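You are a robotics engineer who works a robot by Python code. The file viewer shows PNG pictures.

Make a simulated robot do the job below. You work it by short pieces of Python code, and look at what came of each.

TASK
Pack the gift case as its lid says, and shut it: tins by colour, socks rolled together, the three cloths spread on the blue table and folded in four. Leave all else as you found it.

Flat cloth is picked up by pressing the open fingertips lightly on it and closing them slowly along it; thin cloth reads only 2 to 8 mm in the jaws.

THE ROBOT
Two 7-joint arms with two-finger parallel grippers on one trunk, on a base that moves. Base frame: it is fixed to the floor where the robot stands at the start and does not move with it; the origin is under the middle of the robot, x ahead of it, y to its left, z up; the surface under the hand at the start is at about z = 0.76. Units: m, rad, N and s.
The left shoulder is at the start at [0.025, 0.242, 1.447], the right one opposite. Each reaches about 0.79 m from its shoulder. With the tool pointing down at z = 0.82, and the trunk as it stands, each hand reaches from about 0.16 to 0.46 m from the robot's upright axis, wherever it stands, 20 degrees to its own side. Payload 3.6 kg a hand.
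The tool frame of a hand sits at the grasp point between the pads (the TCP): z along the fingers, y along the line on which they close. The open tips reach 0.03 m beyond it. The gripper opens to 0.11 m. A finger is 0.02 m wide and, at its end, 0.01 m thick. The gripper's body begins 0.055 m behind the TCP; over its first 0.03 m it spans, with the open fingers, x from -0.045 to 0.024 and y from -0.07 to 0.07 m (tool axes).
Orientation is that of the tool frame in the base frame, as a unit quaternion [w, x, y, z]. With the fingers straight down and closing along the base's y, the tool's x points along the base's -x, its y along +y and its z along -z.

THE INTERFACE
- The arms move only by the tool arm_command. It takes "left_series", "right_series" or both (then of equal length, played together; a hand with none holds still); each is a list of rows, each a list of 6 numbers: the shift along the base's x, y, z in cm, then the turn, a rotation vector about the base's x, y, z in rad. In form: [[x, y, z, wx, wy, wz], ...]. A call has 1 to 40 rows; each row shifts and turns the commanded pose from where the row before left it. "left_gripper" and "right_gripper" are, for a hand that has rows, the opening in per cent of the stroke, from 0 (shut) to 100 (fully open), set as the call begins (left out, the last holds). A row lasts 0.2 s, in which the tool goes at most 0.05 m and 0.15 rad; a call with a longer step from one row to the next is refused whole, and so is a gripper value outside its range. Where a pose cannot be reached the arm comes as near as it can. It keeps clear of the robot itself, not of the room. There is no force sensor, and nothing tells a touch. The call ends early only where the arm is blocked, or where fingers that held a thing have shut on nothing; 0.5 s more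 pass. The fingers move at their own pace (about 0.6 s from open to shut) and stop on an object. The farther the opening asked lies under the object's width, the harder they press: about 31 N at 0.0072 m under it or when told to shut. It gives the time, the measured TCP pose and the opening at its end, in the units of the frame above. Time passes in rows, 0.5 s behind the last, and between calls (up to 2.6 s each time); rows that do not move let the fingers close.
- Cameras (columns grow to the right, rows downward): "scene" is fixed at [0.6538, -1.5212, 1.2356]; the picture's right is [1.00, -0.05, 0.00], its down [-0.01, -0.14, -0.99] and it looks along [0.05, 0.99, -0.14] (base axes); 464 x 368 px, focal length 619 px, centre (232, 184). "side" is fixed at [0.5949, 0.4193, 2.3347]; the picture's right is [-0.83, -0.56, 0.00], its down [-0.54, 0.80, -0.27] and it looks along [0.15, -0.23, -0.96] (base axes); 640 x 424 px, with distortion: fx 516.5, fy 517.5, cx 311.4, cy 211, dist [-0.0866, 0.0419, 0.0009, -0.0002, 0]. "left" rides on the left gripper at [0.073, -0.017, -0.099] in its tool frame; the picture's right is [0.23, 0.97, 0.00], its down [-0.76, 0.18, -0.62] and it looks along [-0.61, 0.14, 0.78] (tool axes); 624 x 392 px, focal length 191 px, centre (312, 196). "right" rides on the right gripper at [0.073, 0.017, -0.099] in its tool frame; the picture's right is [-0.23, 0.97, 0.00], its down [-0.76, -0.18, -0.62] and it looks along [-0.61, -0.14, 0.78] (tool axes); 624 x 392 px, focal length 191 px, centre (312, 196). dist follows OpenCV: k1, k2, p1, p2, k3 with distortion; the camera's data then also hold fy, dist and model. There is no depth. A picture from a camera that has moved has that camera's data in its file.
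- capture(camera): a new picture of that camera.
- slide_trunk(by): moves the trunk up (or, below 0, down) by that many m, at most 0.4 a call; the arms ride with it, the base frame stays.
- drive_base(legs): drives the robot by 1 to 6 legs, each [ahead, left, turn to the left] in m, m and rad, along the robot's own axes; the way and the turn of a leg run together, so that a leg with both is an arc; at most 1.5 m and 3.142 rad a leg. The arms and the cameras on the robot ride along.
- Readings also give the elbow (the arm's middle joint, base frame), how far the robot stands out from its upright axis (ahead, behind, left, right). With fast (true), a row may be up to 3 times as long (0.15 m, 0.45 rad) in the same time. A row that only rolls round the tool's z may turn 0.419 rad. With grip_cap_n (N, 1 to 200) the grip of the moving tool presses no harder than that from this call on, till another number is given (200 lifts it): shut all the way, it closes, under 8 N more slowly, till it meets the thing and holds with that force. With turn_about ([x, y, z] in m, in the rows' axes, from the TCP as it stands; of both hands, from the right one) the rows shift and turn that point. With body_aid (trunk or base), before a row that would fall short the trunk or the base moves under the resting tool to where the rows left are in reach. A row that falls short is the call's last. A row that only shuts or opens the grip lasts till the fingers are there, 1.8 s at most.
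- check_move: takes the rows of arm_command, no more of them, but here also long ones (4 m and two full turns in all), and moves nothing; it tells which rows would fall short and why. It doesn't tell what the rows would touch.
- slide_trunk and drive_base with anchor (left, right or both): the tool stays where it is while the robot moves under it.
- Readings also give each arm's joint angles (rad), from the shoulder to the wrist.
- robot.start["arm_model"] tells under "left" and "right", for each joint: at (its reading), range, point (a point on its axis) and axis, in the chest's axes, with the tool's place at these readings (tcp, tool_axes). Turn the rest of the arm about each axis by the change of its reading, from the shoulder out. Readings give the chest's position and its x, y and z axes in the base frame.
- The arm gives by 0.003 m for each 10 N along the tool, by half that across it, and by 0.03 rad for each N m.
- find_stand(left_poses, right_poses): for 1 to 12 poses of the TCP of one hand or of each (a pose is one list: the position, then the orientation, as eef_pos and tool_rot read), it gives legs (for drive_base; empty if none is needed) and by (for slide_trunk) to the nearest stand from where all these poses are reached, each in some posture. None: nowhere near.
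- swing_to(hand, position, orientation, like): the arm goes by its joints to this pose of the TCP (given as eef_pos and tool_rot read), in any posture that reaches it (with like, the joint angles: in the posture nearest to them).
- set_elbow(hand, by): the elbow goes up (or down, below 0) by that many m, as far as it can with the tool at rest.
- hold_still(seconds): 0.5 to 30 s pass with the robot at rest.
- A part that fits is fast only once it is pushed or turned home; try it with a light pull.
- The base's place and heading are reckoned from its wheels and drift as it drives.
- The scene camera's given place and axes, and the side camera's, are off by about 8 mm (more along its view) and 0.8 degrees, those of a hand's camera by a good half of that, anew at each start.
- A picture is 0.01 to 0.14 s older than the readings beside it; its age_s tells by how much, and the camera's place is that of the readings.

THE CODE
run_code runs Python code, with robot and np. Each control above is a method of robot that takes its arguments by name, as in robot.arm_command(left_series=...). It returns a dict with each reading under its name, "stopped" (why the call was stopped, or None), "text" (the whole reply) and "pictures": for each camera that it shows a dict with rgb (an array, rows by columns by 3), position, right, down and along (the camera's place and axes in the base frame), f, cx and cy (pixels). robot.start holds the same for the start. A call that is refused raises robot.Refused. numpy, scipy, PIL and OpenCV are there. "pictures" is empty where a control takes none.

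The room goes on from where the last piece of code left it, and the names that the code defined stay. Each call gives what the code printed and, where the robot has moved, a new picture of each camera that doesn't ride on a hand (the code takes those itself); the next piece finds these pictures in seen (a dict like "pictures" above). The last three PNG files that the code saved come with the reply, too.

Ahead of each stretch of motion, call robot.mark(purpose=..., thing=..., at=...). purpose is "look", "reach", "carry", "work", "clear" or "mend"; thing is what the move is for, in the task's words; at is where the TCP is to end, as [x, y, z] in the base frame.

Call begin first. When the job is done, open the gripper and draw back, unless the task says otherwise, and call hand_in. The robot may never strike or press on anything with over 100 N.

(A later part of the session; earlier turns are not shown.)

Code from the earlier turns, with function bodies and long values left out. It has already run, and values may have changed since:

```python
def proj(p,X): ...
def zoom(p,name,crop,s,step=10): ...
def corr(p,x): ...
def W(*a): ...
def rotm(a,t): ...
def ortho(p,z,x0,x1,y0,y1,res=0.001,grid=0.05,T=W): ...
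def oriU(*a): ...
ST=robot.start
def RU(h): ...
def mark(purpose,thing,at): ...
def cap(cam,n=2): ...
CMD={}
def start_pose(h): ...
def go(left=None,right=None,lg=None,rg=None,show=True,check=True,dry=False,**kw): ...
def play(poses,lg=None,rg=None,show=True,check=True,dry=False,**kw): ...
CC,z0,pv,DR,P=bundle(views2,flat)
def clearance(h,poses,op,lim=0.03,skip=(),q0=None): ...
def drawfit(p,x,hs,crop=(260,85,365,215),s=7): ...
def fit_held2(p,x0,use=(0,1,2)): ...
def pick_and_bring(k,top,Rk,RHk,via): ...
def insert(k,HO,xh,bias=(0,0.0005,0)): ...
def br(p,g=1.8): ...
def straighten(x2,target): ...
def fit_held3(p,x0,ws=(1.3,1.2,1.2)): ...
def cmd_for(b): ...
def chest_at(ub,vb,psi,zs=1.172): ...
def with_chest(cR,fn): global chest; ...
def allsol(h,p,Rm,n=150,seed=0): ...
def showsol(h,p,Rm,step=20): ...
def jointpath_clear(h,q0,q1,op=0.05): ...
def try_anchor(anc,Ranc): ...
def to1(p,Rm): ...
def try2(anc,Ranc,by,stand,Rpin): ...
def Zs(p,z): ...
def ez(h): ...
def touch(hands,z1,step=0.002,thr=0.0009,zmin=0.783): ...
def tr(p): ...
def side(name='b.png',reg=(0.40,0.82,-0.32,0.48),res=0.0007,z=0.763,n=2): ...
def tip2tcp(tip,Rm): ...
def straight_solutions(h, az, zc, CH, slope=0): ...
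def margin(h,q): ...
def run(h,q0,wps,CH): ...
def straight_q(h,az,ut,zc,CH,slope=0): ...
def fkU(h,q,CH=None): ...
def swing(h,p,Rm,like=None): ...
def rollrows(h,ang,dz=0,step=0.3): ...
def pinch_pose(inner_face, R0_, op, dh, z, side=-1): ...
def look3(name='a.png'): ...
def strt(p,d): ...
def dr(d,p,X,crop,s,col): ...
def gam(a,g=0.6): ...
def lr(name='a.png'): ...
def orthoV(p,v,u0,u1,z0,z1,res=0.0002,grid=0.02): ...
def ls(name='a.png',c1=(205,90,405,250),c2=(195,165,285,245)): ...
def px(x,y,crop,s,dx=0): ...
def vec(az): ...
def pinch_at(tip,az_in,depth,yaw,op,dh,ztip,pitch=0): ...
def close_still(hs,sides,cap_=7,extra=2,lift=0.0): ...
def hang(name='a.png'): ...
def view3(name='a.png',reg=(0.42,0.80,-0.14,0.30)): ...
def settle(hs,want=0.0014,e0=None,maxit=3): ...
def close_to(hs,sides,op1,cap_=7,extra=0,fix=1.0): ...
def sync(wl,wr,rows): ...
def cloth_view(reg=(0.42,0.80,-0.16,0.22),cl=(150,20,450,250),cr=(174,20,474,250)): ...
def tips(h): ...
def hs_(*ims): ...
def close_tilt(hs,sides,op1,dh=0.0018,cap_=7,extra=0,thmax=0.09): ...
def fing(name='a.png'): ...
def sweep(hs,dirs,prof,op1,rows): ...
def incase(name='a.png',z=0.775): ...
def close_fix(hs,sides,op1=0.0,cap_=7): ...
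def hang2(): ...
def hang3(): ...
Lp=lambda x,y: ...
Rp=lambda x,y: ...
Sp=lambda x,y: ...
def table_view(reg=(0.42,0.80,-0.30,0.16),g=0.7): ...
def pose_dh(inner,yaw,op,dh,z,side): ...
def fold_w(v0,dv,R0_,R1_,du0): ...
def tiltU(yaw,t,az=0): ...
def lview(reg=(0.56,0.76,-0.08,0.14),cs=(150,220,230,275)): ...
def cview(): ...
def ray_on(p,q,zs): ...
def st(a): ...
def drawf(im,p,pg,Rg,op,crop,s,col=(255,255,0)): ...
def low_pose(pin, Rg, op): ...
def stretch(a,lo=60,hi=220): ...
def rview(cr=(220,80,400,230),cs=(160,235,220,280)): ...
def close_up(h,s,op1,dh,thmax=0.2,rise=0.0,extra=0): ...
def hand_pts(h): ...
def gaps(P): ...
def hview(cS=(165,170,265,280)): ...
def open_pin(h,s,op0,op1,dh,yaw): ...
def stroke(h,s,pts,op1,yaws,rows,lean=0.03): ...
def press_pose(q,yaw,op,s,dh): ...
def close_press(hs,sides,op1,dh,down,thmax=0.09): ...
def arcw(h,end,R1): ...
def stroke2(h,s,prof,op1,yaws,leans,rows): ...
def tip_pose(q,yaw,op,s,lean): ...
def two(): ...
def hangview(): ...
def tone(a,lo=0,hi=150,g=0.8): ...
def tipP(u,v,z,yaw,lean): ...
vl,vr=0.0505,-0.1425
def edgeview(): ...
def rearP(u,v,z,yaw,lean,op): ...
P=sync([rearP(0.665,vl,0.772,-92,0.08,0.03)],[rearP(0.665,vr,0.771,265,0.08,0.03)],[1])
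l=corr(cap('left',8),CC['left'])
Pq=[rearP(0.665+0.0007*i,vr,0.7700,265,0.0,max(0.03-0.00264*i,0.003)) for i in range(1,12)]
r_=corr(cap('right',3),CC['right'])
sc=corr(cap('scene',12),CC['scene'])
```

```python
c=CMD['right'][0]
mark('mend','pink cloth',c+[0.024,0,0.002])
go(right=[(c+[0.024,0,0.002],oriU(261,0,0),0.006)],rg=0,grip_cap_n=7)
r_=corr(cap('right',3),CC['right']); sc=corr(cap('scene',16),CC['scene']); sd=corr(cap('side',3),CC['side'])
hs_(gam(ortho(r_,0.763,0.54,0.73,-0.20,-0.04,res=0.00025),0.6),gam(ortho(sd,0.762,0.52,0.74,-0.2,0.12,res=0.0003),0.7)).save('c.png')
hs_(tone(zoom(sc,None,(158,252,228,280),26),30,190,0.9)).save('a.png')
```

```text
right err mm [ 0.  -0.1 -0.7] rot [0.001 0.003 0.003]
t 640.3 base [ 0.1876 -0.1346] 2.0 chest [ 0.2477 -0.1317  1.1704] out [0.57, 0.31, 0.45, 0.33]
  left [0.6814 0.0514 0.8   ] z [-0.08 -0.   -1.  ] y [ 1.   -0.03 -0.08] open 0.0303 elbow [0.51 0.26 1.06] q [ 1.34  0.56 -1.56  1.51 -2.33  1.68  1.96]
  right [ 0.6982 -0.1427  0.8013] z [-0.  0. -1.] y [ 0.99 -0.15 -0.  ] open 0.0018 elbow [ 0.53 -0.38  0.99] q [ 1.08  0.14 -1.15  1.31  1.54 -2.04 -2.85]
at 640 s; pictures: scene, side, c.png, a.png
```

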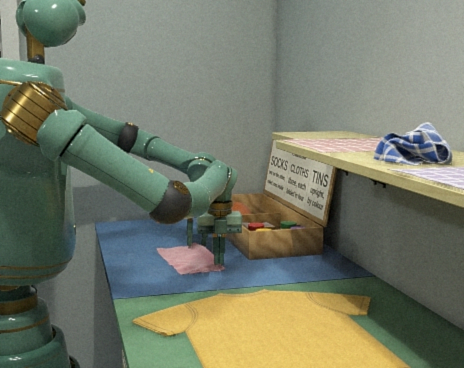

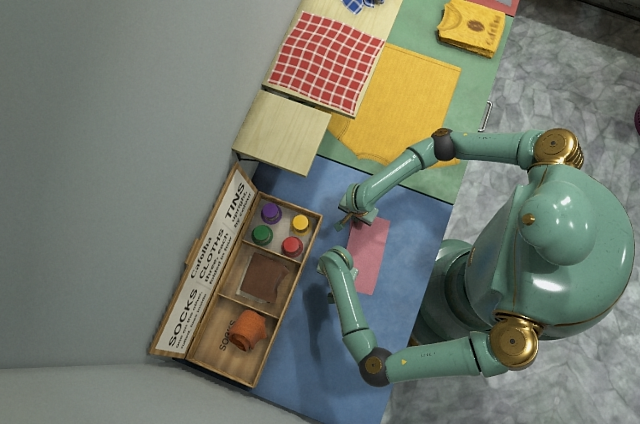

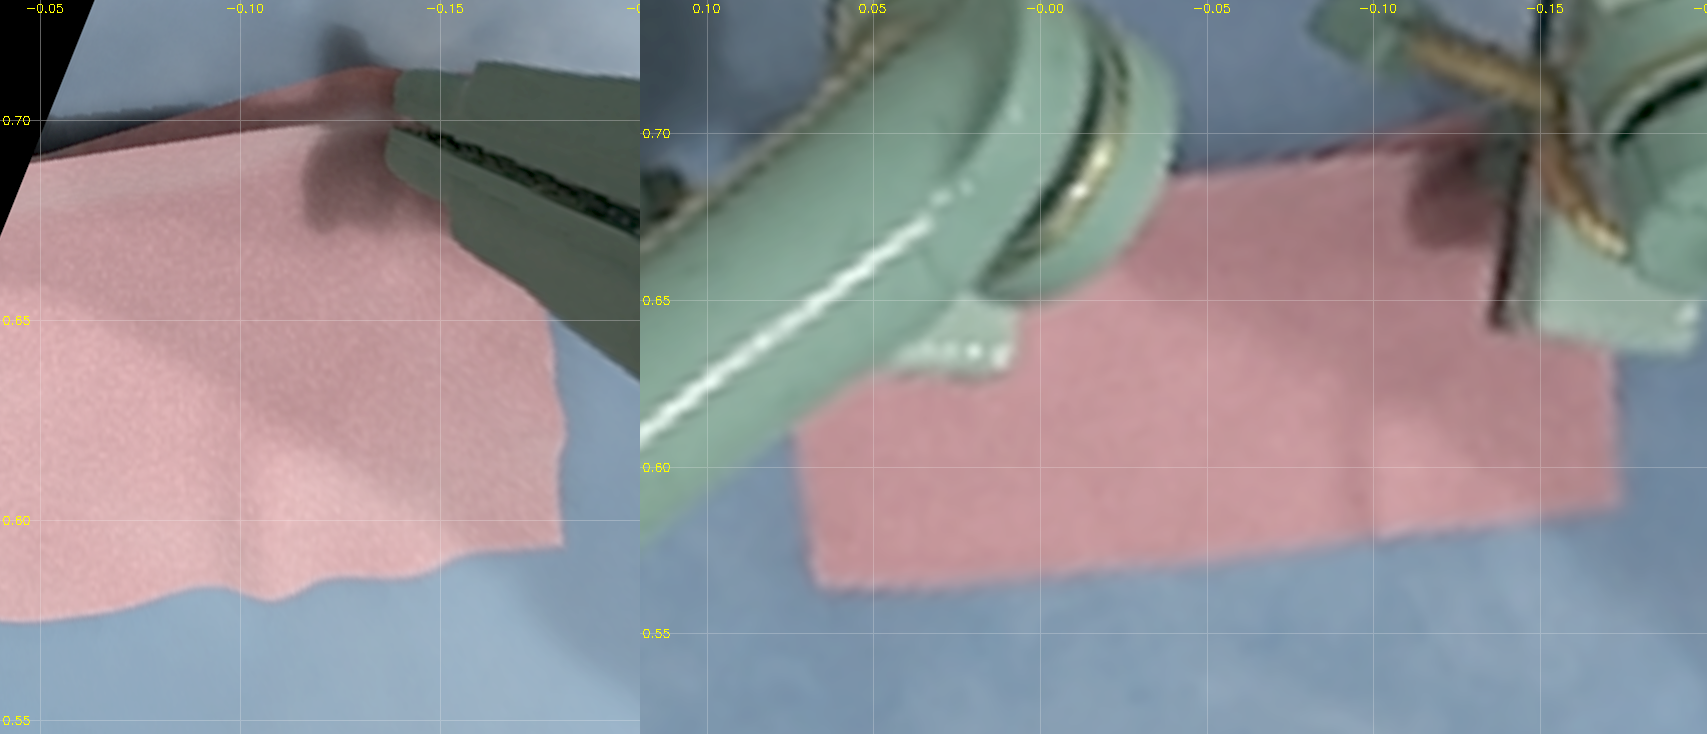

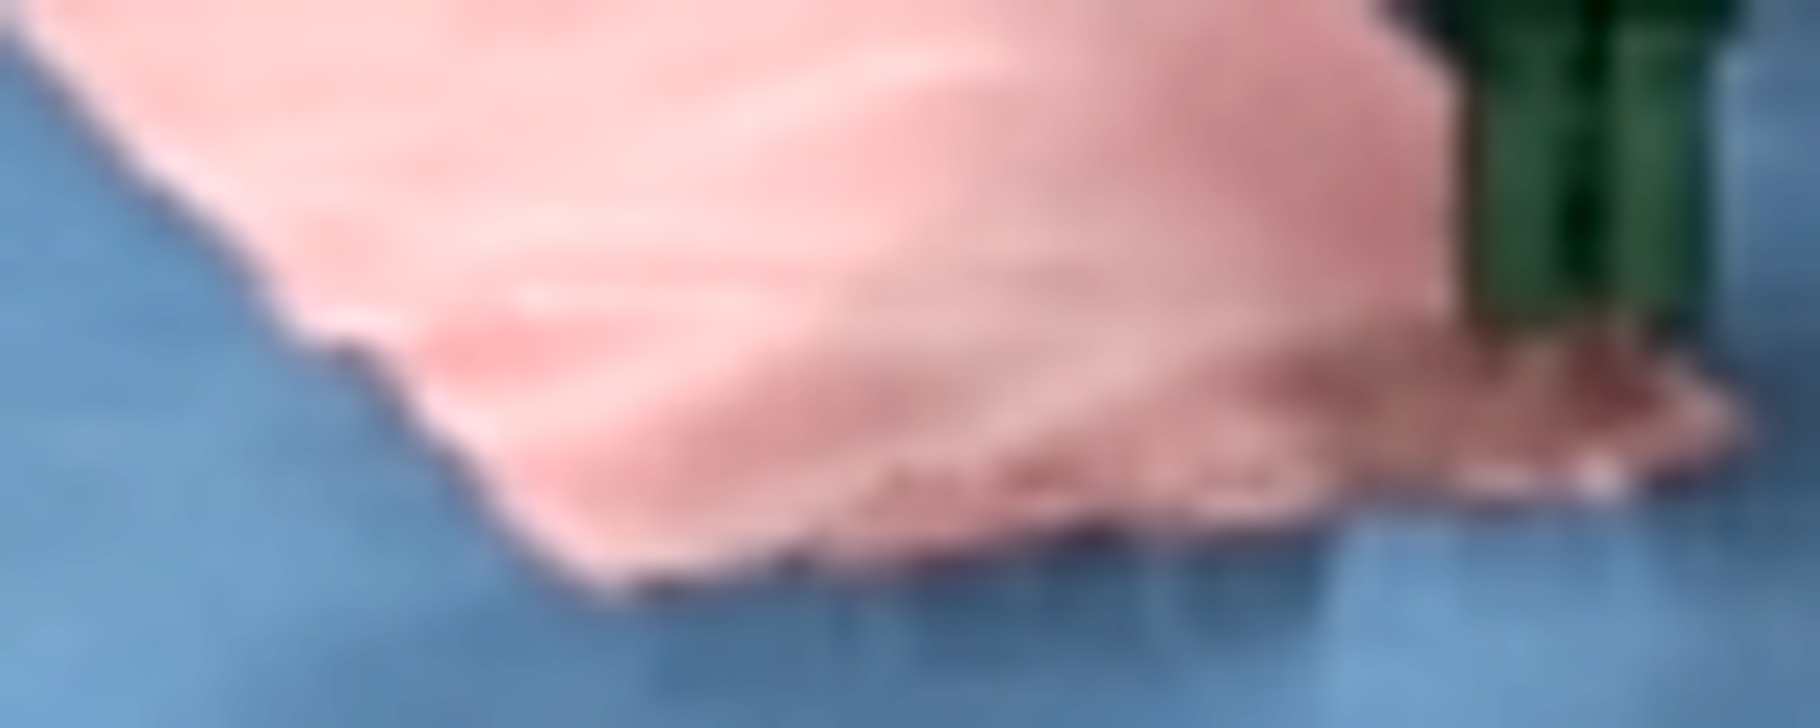

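```python
mark('clear','pink cloth',[0.52,-0.28,0.88])
c=CMD['right'][0]
go(right=[(c+[0.003,0,0.001],None,0.004)],rg=0.026,show=False,check=False)
cl=CMD['left'][0]; c=CMD['right'][0]
wr=[(c+[0,0,0.03],None),([0.65,-0.20,0.865],oriU(261,0,0)),([0.56,-0.265,0.88],oriU(262,0,0)),([0.52,-0.28,0.88],oriU(262,0,0))]
wl=[(cl+[0,0,0.03],None),([0.67,0.035,0.85],oriU(-115,0,0)),([0.655,-0.01,0.85],oriU(-148,0,0)),([0.642,-0.052,0.835],oriU(-174.5,0,0))]
P=sync(wl,wr,[2,3,4,4]); print(gaps(P))
for h in P:
    x=clearance(h,P[h],0.05); print([np.round(y[2][3],2).tolist() for y in x][::3])
mark('reach','pink cloth',[0.642,-0.052,0.835])
play(P,lg=0.05,rg=0.026,grip_cap_n=20)
l=corr(cap('left',3),CC['left']); sd=corr(cap('side',3),CC['side']); sc=corr(cap('scene',8),CC['scene'])
hs_(gam(ortho(l,0.764,0.52,0.75,-0.21,0.11,res=0.00035),0.6),gam(ortho(sd,0.763,0.52,0.75,-0.21,0.11,res=0.00035),0.7)).save('c.png')
hs_(tone(zoom(sc,None,(150,235,235,280),20),30,190,0.9)).save('a.png')
```

```text
[0.05, 0.05, 0.061, 0.074, 0.089, 0.096, 0.104, 0.11, 0.117, 0.112, 0.107, 0.103, 0.1]
left 13 rows; ik err 0.0 end q [ 1.54  0.38 -1.78  1.7  -2.26  1.58  0.96] elbow [0.55 0.21 1.1 ] {('table', 'hand'): (0.024, 0)}
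[[0.51, 0.26, 1.07], [0.52, 0.27, 1.09], [0.52, 0.26, 1.1], [0.54, 0.24, 1.1], [0.55, 0.21, 1.1]]
right 13 rows; ik err 0.0001 end q [ 1.05  0.77 -1.24  2.38  1.92 -2.24 -2.26] elbow [ 0.48 -0.56  1.02] {('table', 'hand'): (0.029, 0)}
[[0.54, -0.38, 0.99], [0.53, -0.43, 1.0], [0.51, -0.5, 1.01], [0.49, -0.55, 1.02], [0.48, -0.56, 1.02]]
left err mm [-1.2  0.2 -0.8] rot [0.004 0.006 0.002]
right err mm [-0.4 -0.4 -1. ] rot [0.002 0.004 0.002]
t 644.1 base [ 0.1876 -0.1346] 2.0 chest [ 0.2474 -0.1316  1.1713] out [0.56, 0.31, 0.39, 0.51]
  left [ 0.6408 -0.0518  0.8342] z [-0.01  0.   -1.  ] y [ 0.1 -1.  -0. ] open 0.0501 elbow [0.55 0.21 1.1 ] q [ 1.53  0.38 -1.78  1.7  -2.26  1.58  0.96]
  right [ 0.5196 -0.2804  0.879 ] z [-0.  0. -1.] y [ 0.99 -0.14 -0.  ] open 0.0258 elbow [ 0.48 -0.56  1.02] q [ 1.06  0.77 -1.25  2.38  1.9  -2.22 -2.27]
at 644 s; pictures: scene, side, c.png, a.png
```

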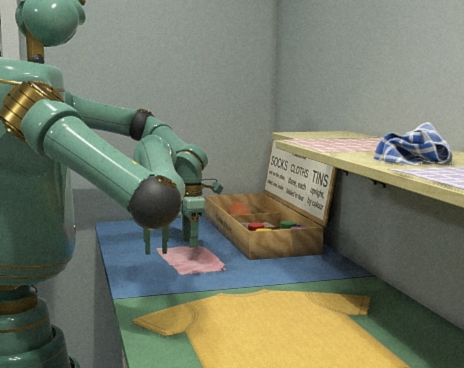

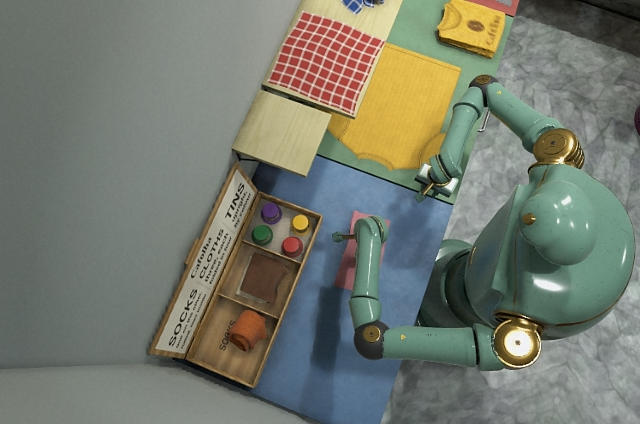

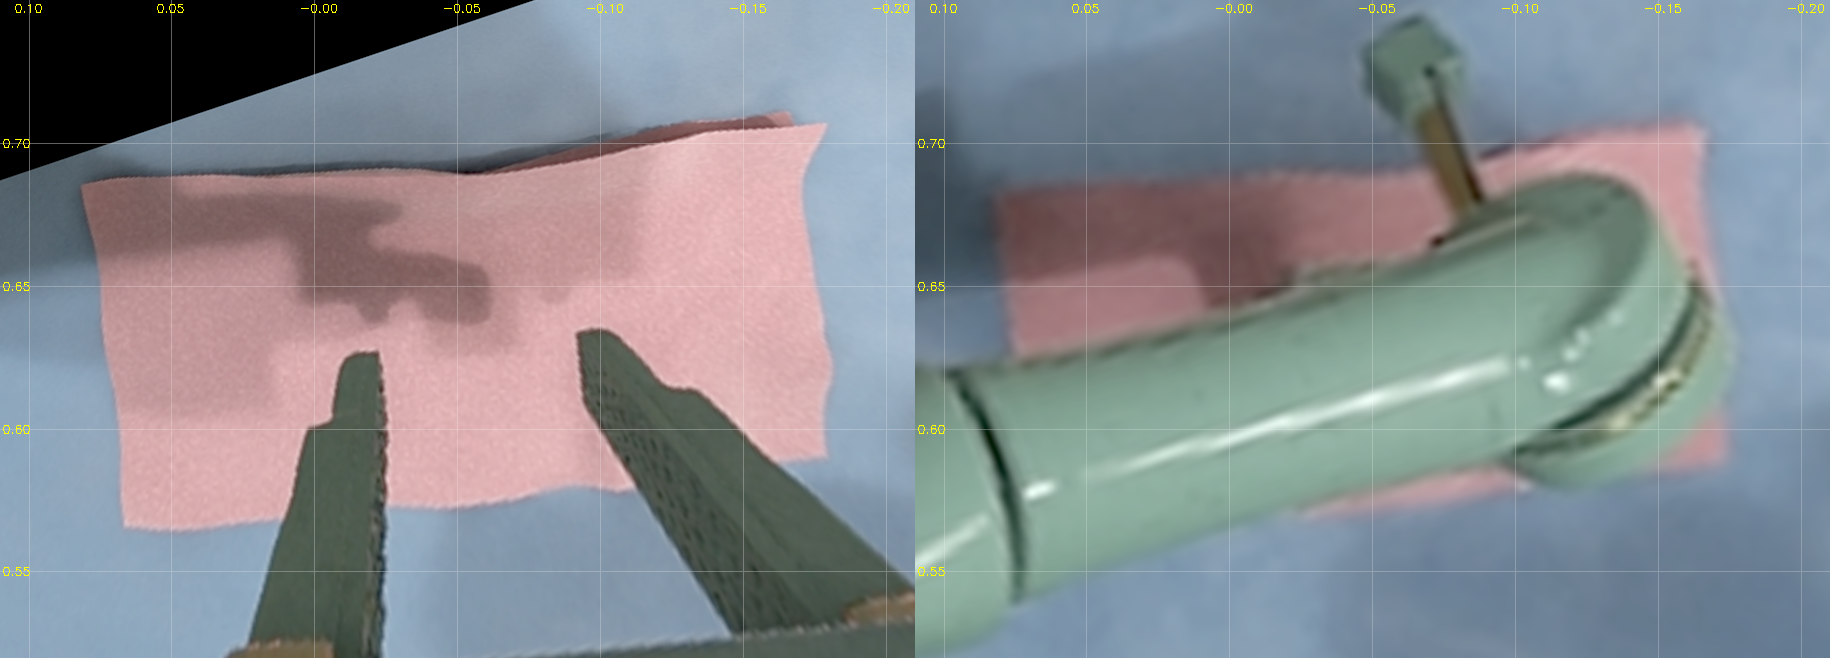

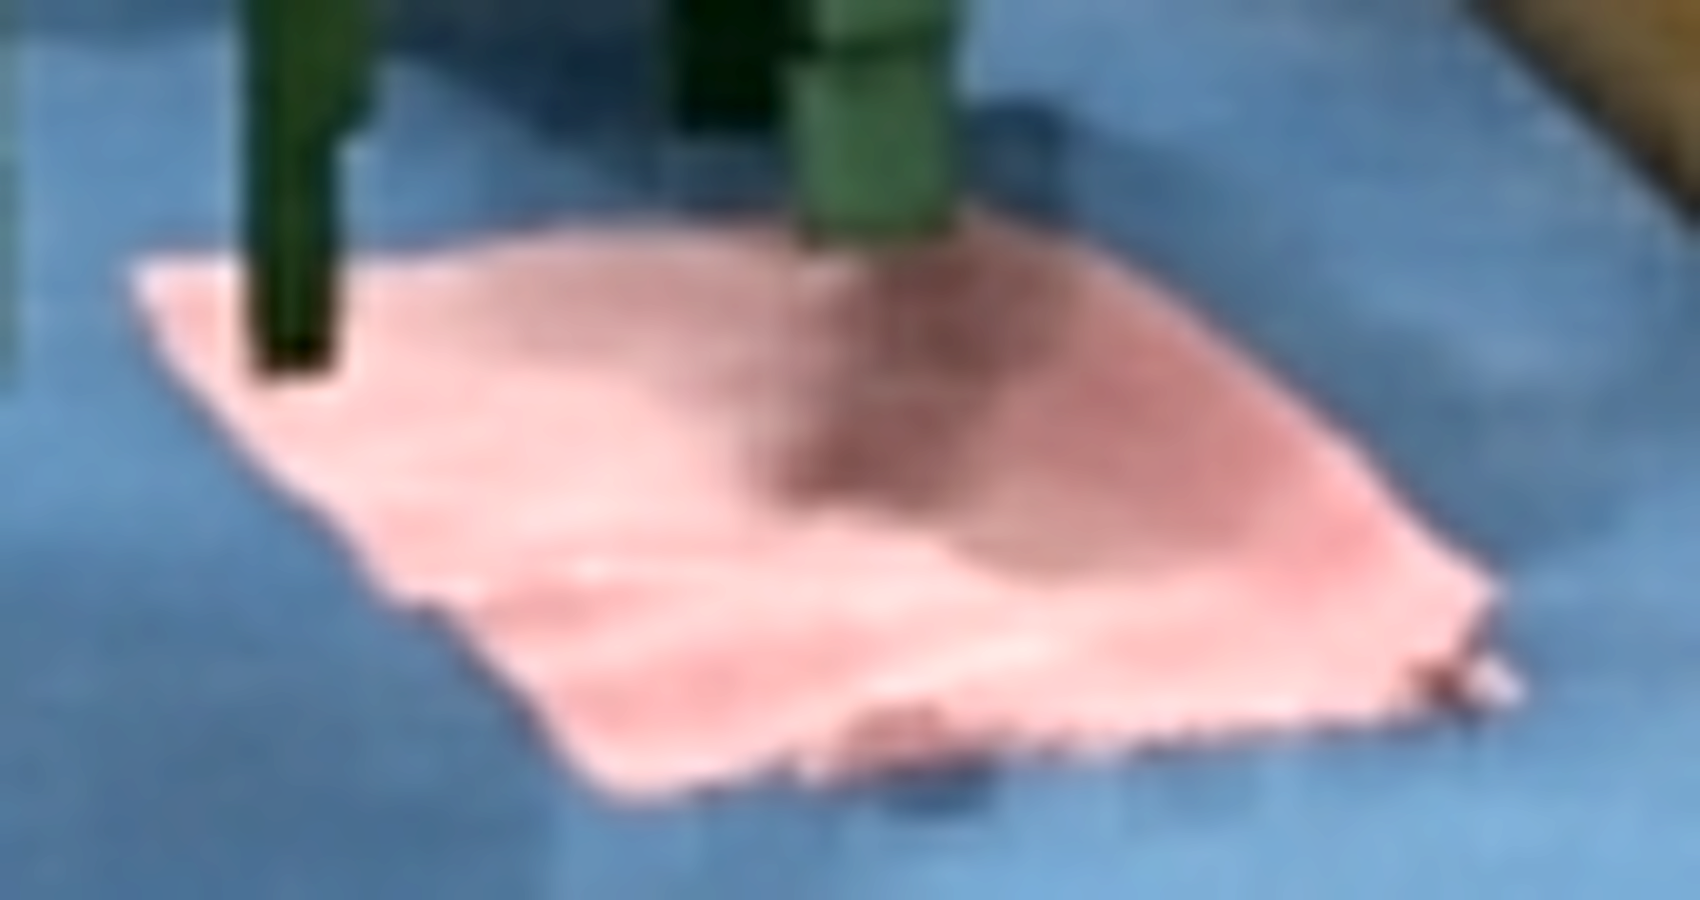

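```python
R2=rotm([1,0,0],-0.003)@oriU(-174.5,0,0); p2=np.array([0.6368,-0.0505,0.7912])
mark('reach','pink cloth',p2)
go(left=[(p2+[0,0,0.009],R2,0.02),(p2,R2,0.005)])
settle(['left'],want=0.0026,e0={'left':-0.0007})
print(RU('left')[2].round(4))
l=corr(cap('left',2),CC['left']); hs_(gam(zoom(l,None,(170,40,470,220),4),0.7)).save('b.png')
def close_mid(op1):
    p,Rm=start_pose('left'); n=int(np.ceil((ST['left_opening']-op1)/0.00264))
    try: play({'left':[(p,Rm)]*n},lg=op1,check=False,grip_cap_n=7)
    except RuntimeError as e: print(e)
close_mid(0.034)
l=corr(cap('left',2),CC['left']); sc=corr(cap('scene',6),CC['scene'])
hs_(gam(zoom(l,None,(170,40,470,220),4),0.7),tone(zoom(sc,None,(150,235,235,280),9),30,190,0.9)).save('a.png')
```

```text
left err mm [-0.9  0.6  1.5] rot [-0.003 -0.002  0.004]
t 645.2 base [ 0.1876 -0.1346] 2.0 chest [ 0.2468 -0.1316  1.1715] out [0.55, 0.31, 0.39, 0.51]
  left [ 0.6359 -0.0499  0.7927] z [ 0.   -0.01 -1.  ] y [ 0.1  -0.99  0.01] open 0.0501 elbow [0.54 0.21 1.08] q [ 1.44  0.37 -1.8   1.65 -2.32  1.5   0.98]
  right [ 0.5193 -0.2805  0.8798] z [-0.  0. -1.] y [ 0.99 -0.14 -0.  ] open 0.0258 elbow [ 0.48 -0.56  1.02] q [ 1.06  0.77 -1.25  2.38  1.9  -2.22 -2.27]
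give mm {'left': np.float64(2.2)}
[ 0.001   0.0062 -1.    ]
left err mm [-0.8  0.3  1.5] rot [-0.003 -0.004  0.004]
t 648.0 base [ 0.1876 -0.1346] 2.0 chest [ 0.2472 -0.1316  1.1713] out [0.55, 0.31, 0.39, 0.51]
  left [ 0.636  -0.0502  0.7927] z [ 0.   -0.01 -1.  ] y [ 0.1  -0.99  0.01] open 0.0333 elbow [0.54 0.21 1.08] q [ 1.44  0.37 -1.8   1.66 -2.32  1.5   0.98]
  right [ 0.5195 -0.2806  0.8797] z [-0.  0. -1.] y [ 0.99 -0.14 -0.  ] open 0.0258 elbow [ 0.48 -0.56  1.02] q [ 1.06  0.77 -1.25  2.38  1.91 -2.22 -2.27]
at 648 s; pictures: scene, side, b.png, a.png
```

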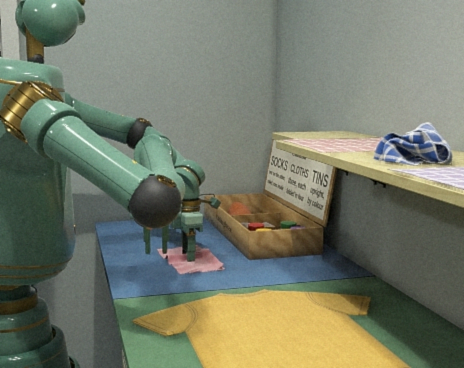

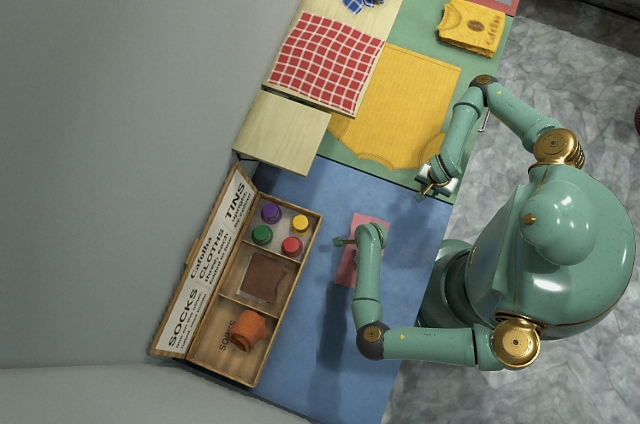

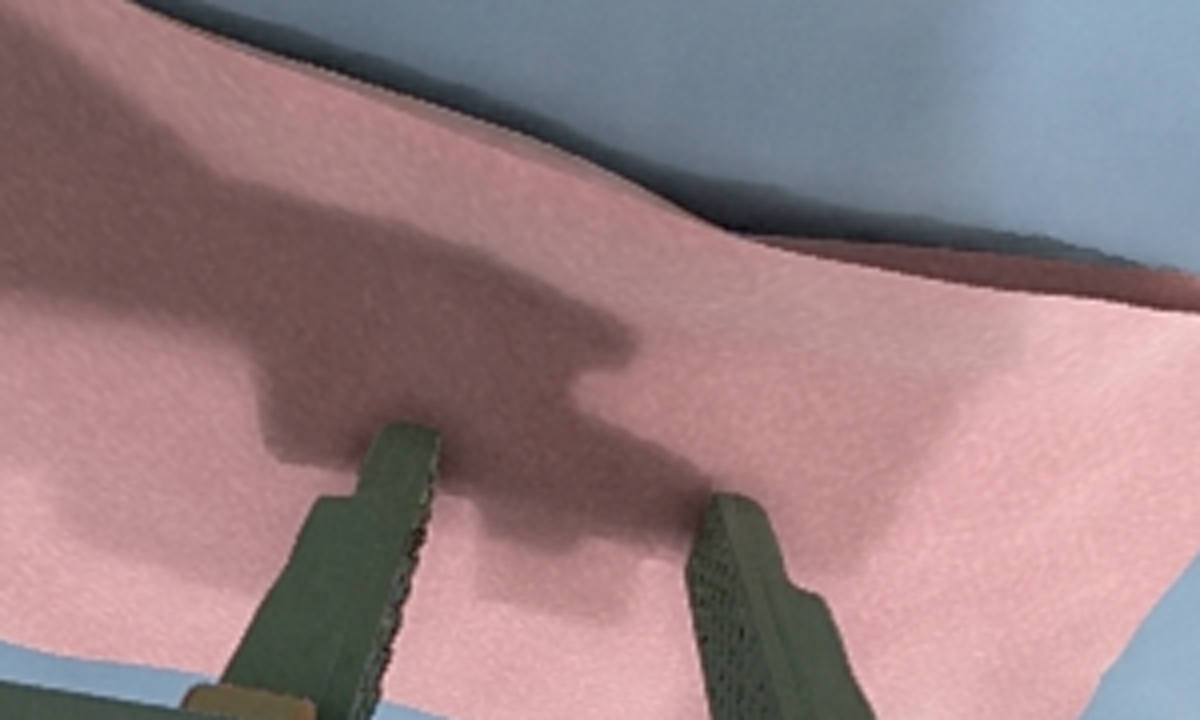

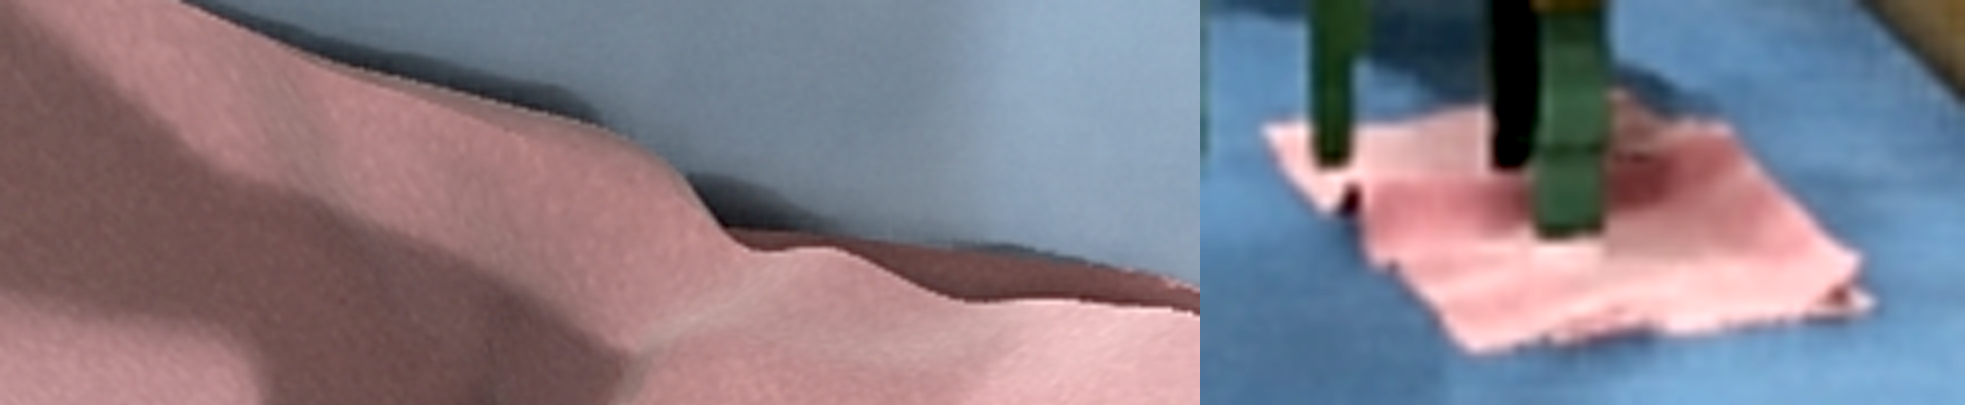

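```python
close_mid(0.0)
l=corr(cap('left',3),CC['left']); sc=corr(cap('scene',8),CC['scene']); sd=corr(cap('side',3),CC['side'])
hs_(gam(ortho(l,0.764,0.52,0.75,-0.21,0.11,res=0.00035),0.6),gam(ortho(sd,0.763,0.52,0.75,-0.21,0.11,res=0.00035),0.7)).save('c.png')
hs_(gam(zoom(l,None,(200,30,440,220),4),0.7),tone(zoom(sc,None,(155,225,230,285),13),30,190,0.9)).save('a.png')
```

```text
left err mm [-0.8  0.6  1.6] rot [-0.003  0.004  0.002]
t 652.6 base [ 0.1876 -0.1346] 2.0 chest [ 0.2472 -0.1316  1.1713] out [0.55, 0.31, 0.39, 0.51]
  left [ 0.636  -0.0499  0.7928] z [-0.   -0.01 -1.  ] y [ 0.1  -1.    0.01] open 0.0105 elbow [0.54 0.21 1.08] q [ 1.44  0.37 -1.8   1.65 -2.31  1.51  0.98]
  right [ 0.5195 -0.2806  0.8797] z [-0.  0. -1.] y [ 0.99 -0.14 -0.  ] open 0.0258 elbow [ 0.48 -0.56  1.02] q [ 1.06  0.77 -1.25  2.38  1.91 -2.22 -2.27]
at 653 s; pictures: scene, side, c.png, a.png
```

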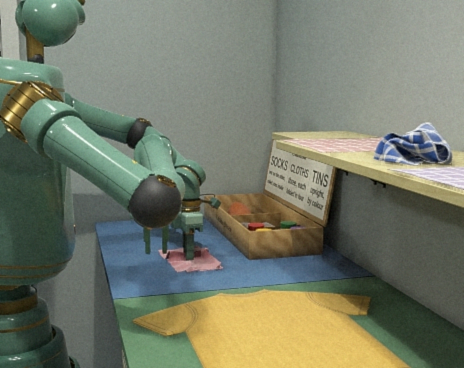

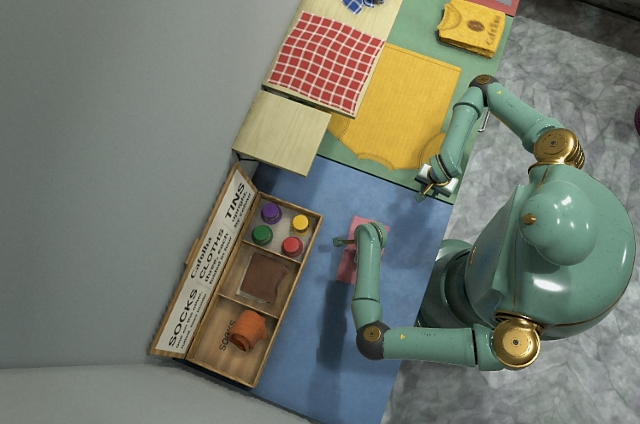

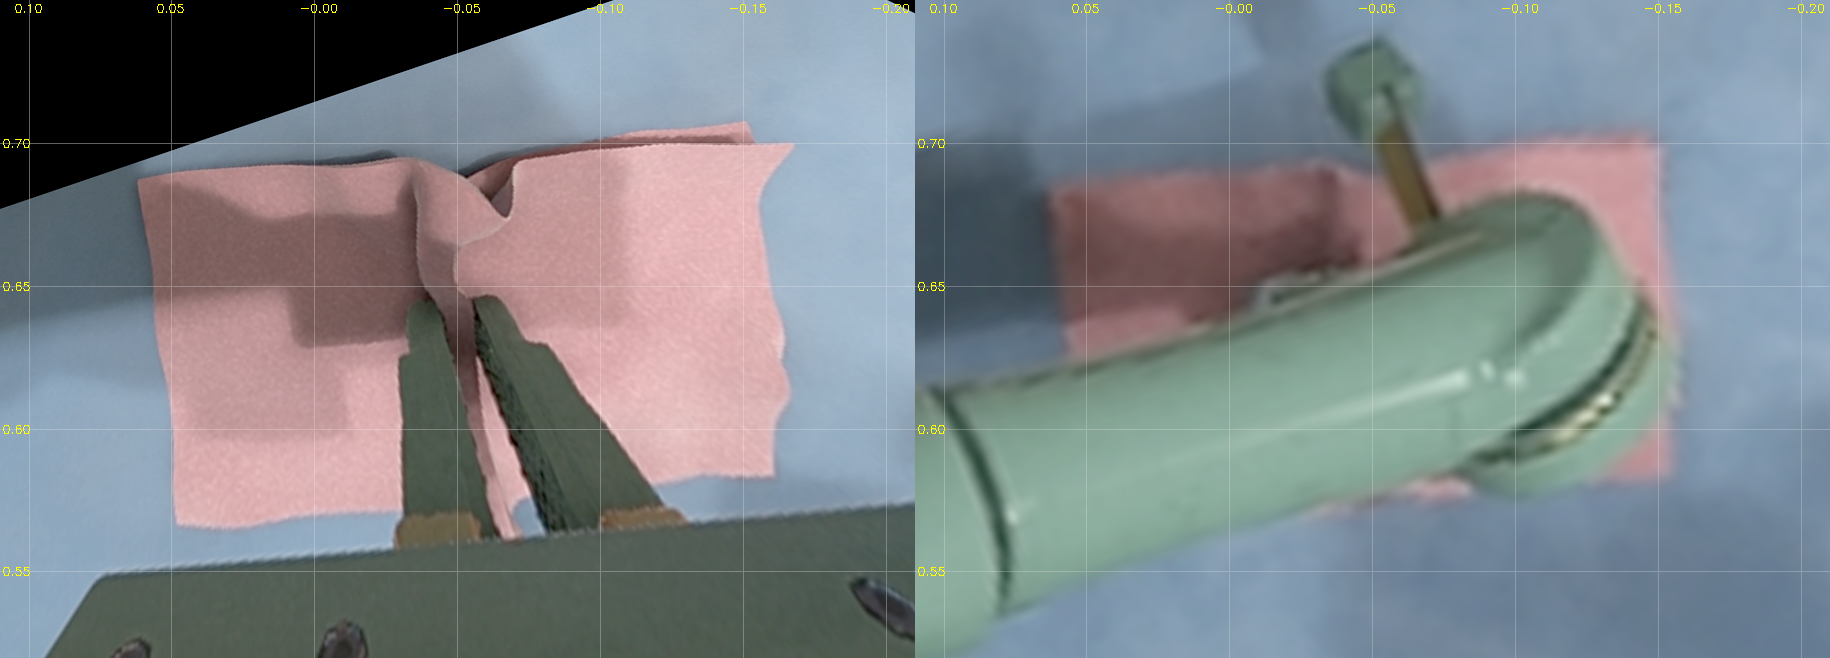

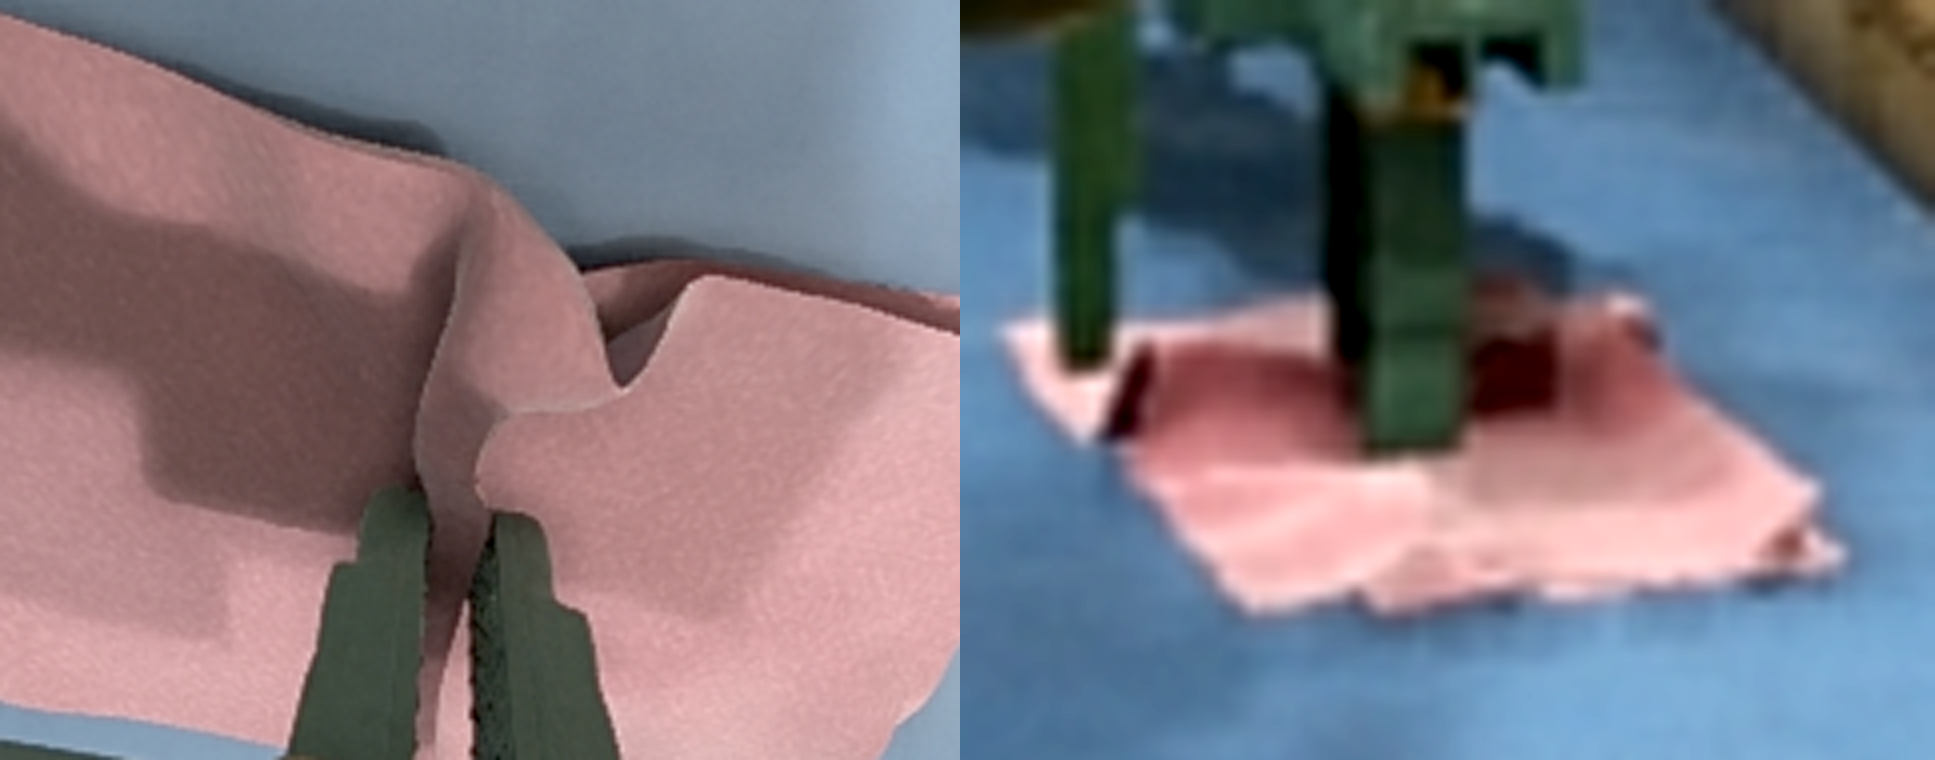

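```python
c=CMD['left'][0]
mark('work','pink cloth',[0.637,-0.05,0.915])
go(left=[(c+[0,0,0.012],None,0.006),([0.637,-0.05,0.915],oriU(-174.5,0,0),0.018)],lg=0,grip_cap_n=12)
l=corr(cap('left',3),CC['left']); sc=corr(cap('scene',8),CC['scene']); r_=corr(cap('right',3),CC['right'])
hs_(gam(zoom(l,None,(200,30,440,220),4),0.7),tone(zoom(sc,None,(155,205,230,280),11),20,190,0.8)).save('a.png')
hs_(gam(np.asarray(r_['rgb']),0.7)).save('b.png')
```

```text
left err mm [-1.   0.9 -0.6] rot [0.    0.002 0.002]
t 654.9 base [ 0.1876 -0.1346] 2.0 chest [ 0.2476 -0.1313  1.1712] out [0.55, 0.31, 0.4, 0.51]
  left [ 0.636  -0.0491  0.9144] z [-0.  0. -1.] y [ 0.1 -1.  -0. ] open 0.0093 elbow [0.55 0.22 1.15] q [ 1.68  0.43 -1.71  1.82 -2.18  1.71  0.94]
  right [ 0.5198 -0.2804  0.8796] z [-0.  0. -1.] y [ 0.99 -0.14 -0.  ] open 0.0258 elbow [ 0.48 -0.56  1.02] q [ 1.06  0.77 -1.25  2.38  1.91 -2.22 -2.27]
at 656 s; pictures: scene, side, a.png, b.png
```

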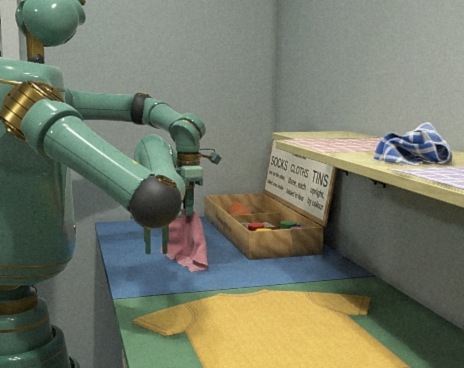

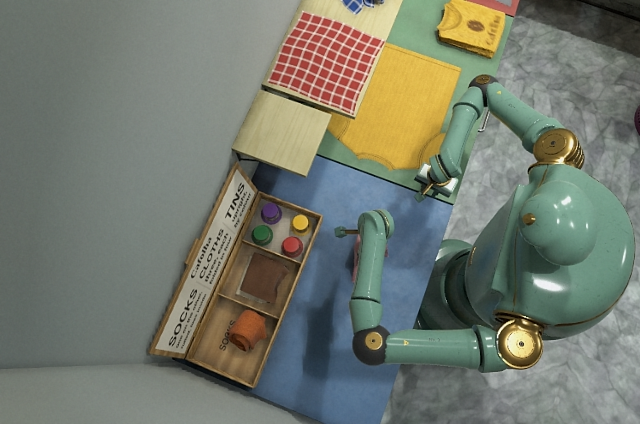

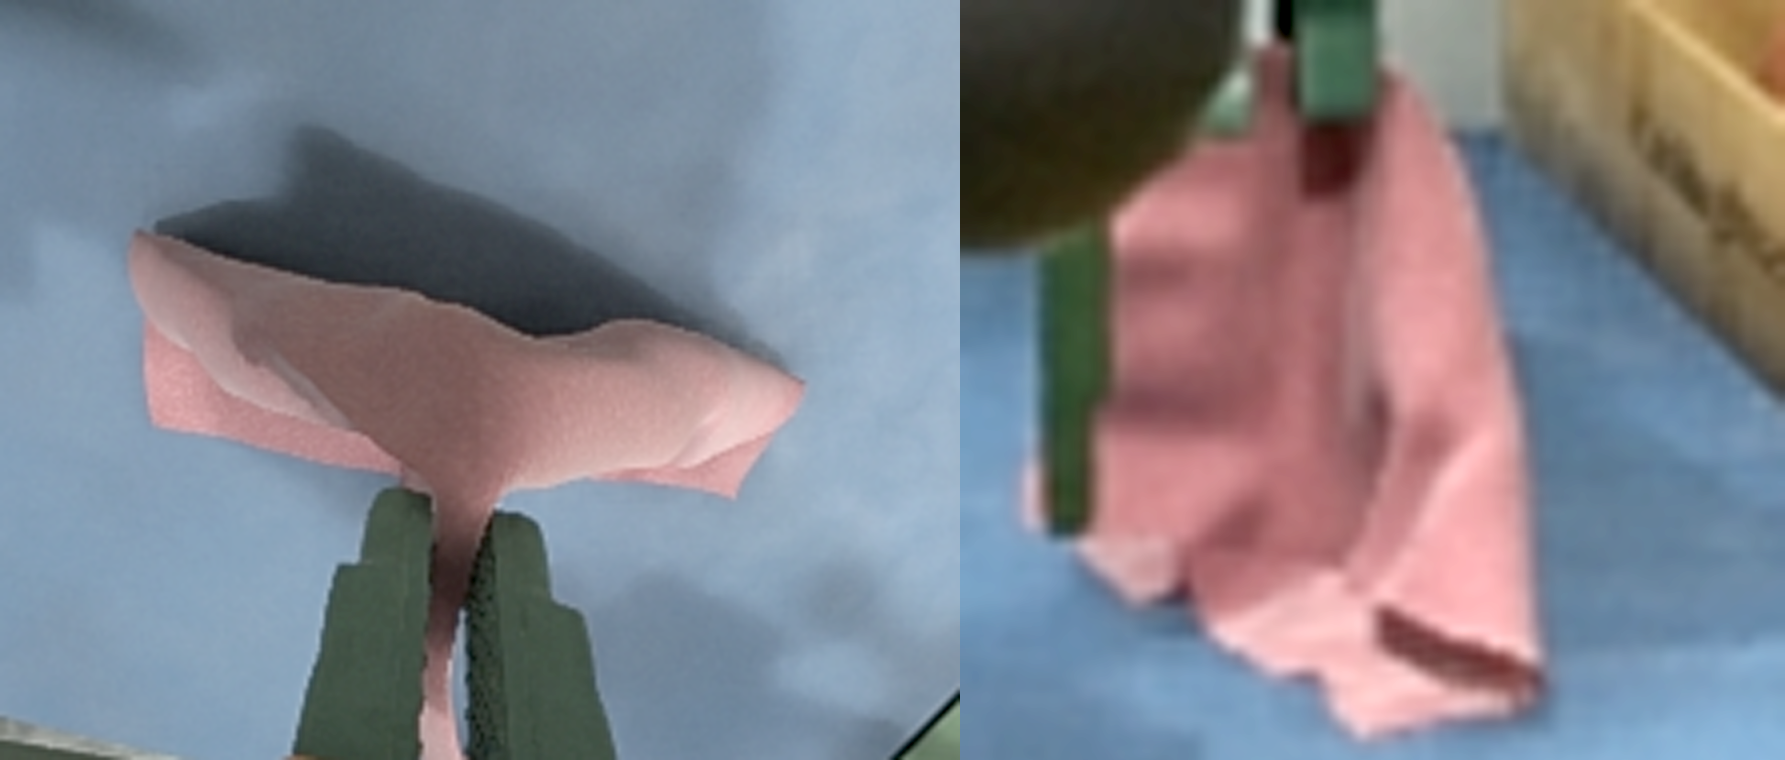

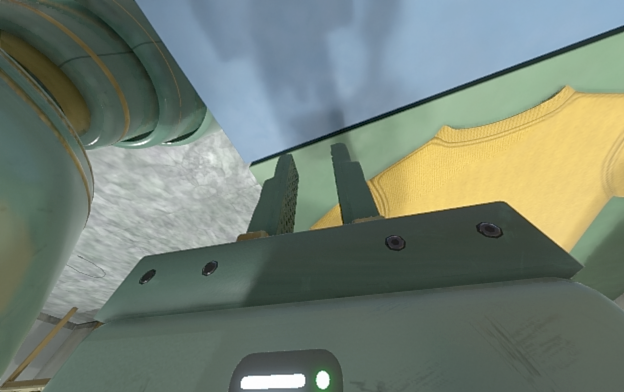

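```python
mark('work','pink cloth',[0.637,-0.05,0.955])
go(left=[([0.637,-0.05,0.955],oriU(-174.5,0,0),0.02)],lg=0,grip_cap_n=20)
l=corr(cap('left',3),CC['left']); sc=corr(cap('scene',8),CC['scene']); sd=corr(cap('side',3),CC['side'])
hs_(gam(zoom(l,None,(200,30,440,220),4),0.7),tone(zoom(sc,None,(155,190,230,275),9),20,190,0.8)).save('a.png')
hs_(gam(zoom(sd,None,(320,190,420,310),7),0.7)).save('b.png')
```

```text
left err mm [-0.8  0.9 -0.7] rot [0.002 0.002 0.002]
t 656.5 base [ 0.1876 -0.1346] 2.0 chest [ 0.2477 -0.1315  1.1712] out [0.55, 0.31, 0.4, 0.51]
  left [ 0.6362 -0.0491  0.9543] z [-0.  0. -1.] y [ 0.1 -1.  -0. ] open 0.0087 elbow [0.55 0.23 1.17] q [ 1.76  0.43 -1.68  1.84 -2.13  1.78  0.92]
  right [ 0.5198 -0.2805  0.8795] z [-0.  0. -1.] y [ 0.99 -0.14 -0.  ] open 0.0258 elbow [ 0.48 -0.56  1.02] q [ 1.06  0.77 -1.25  2.38  1.91 -2.22 -2.27]
at 658 s; pictures: scene, side, a.png, b.png
```

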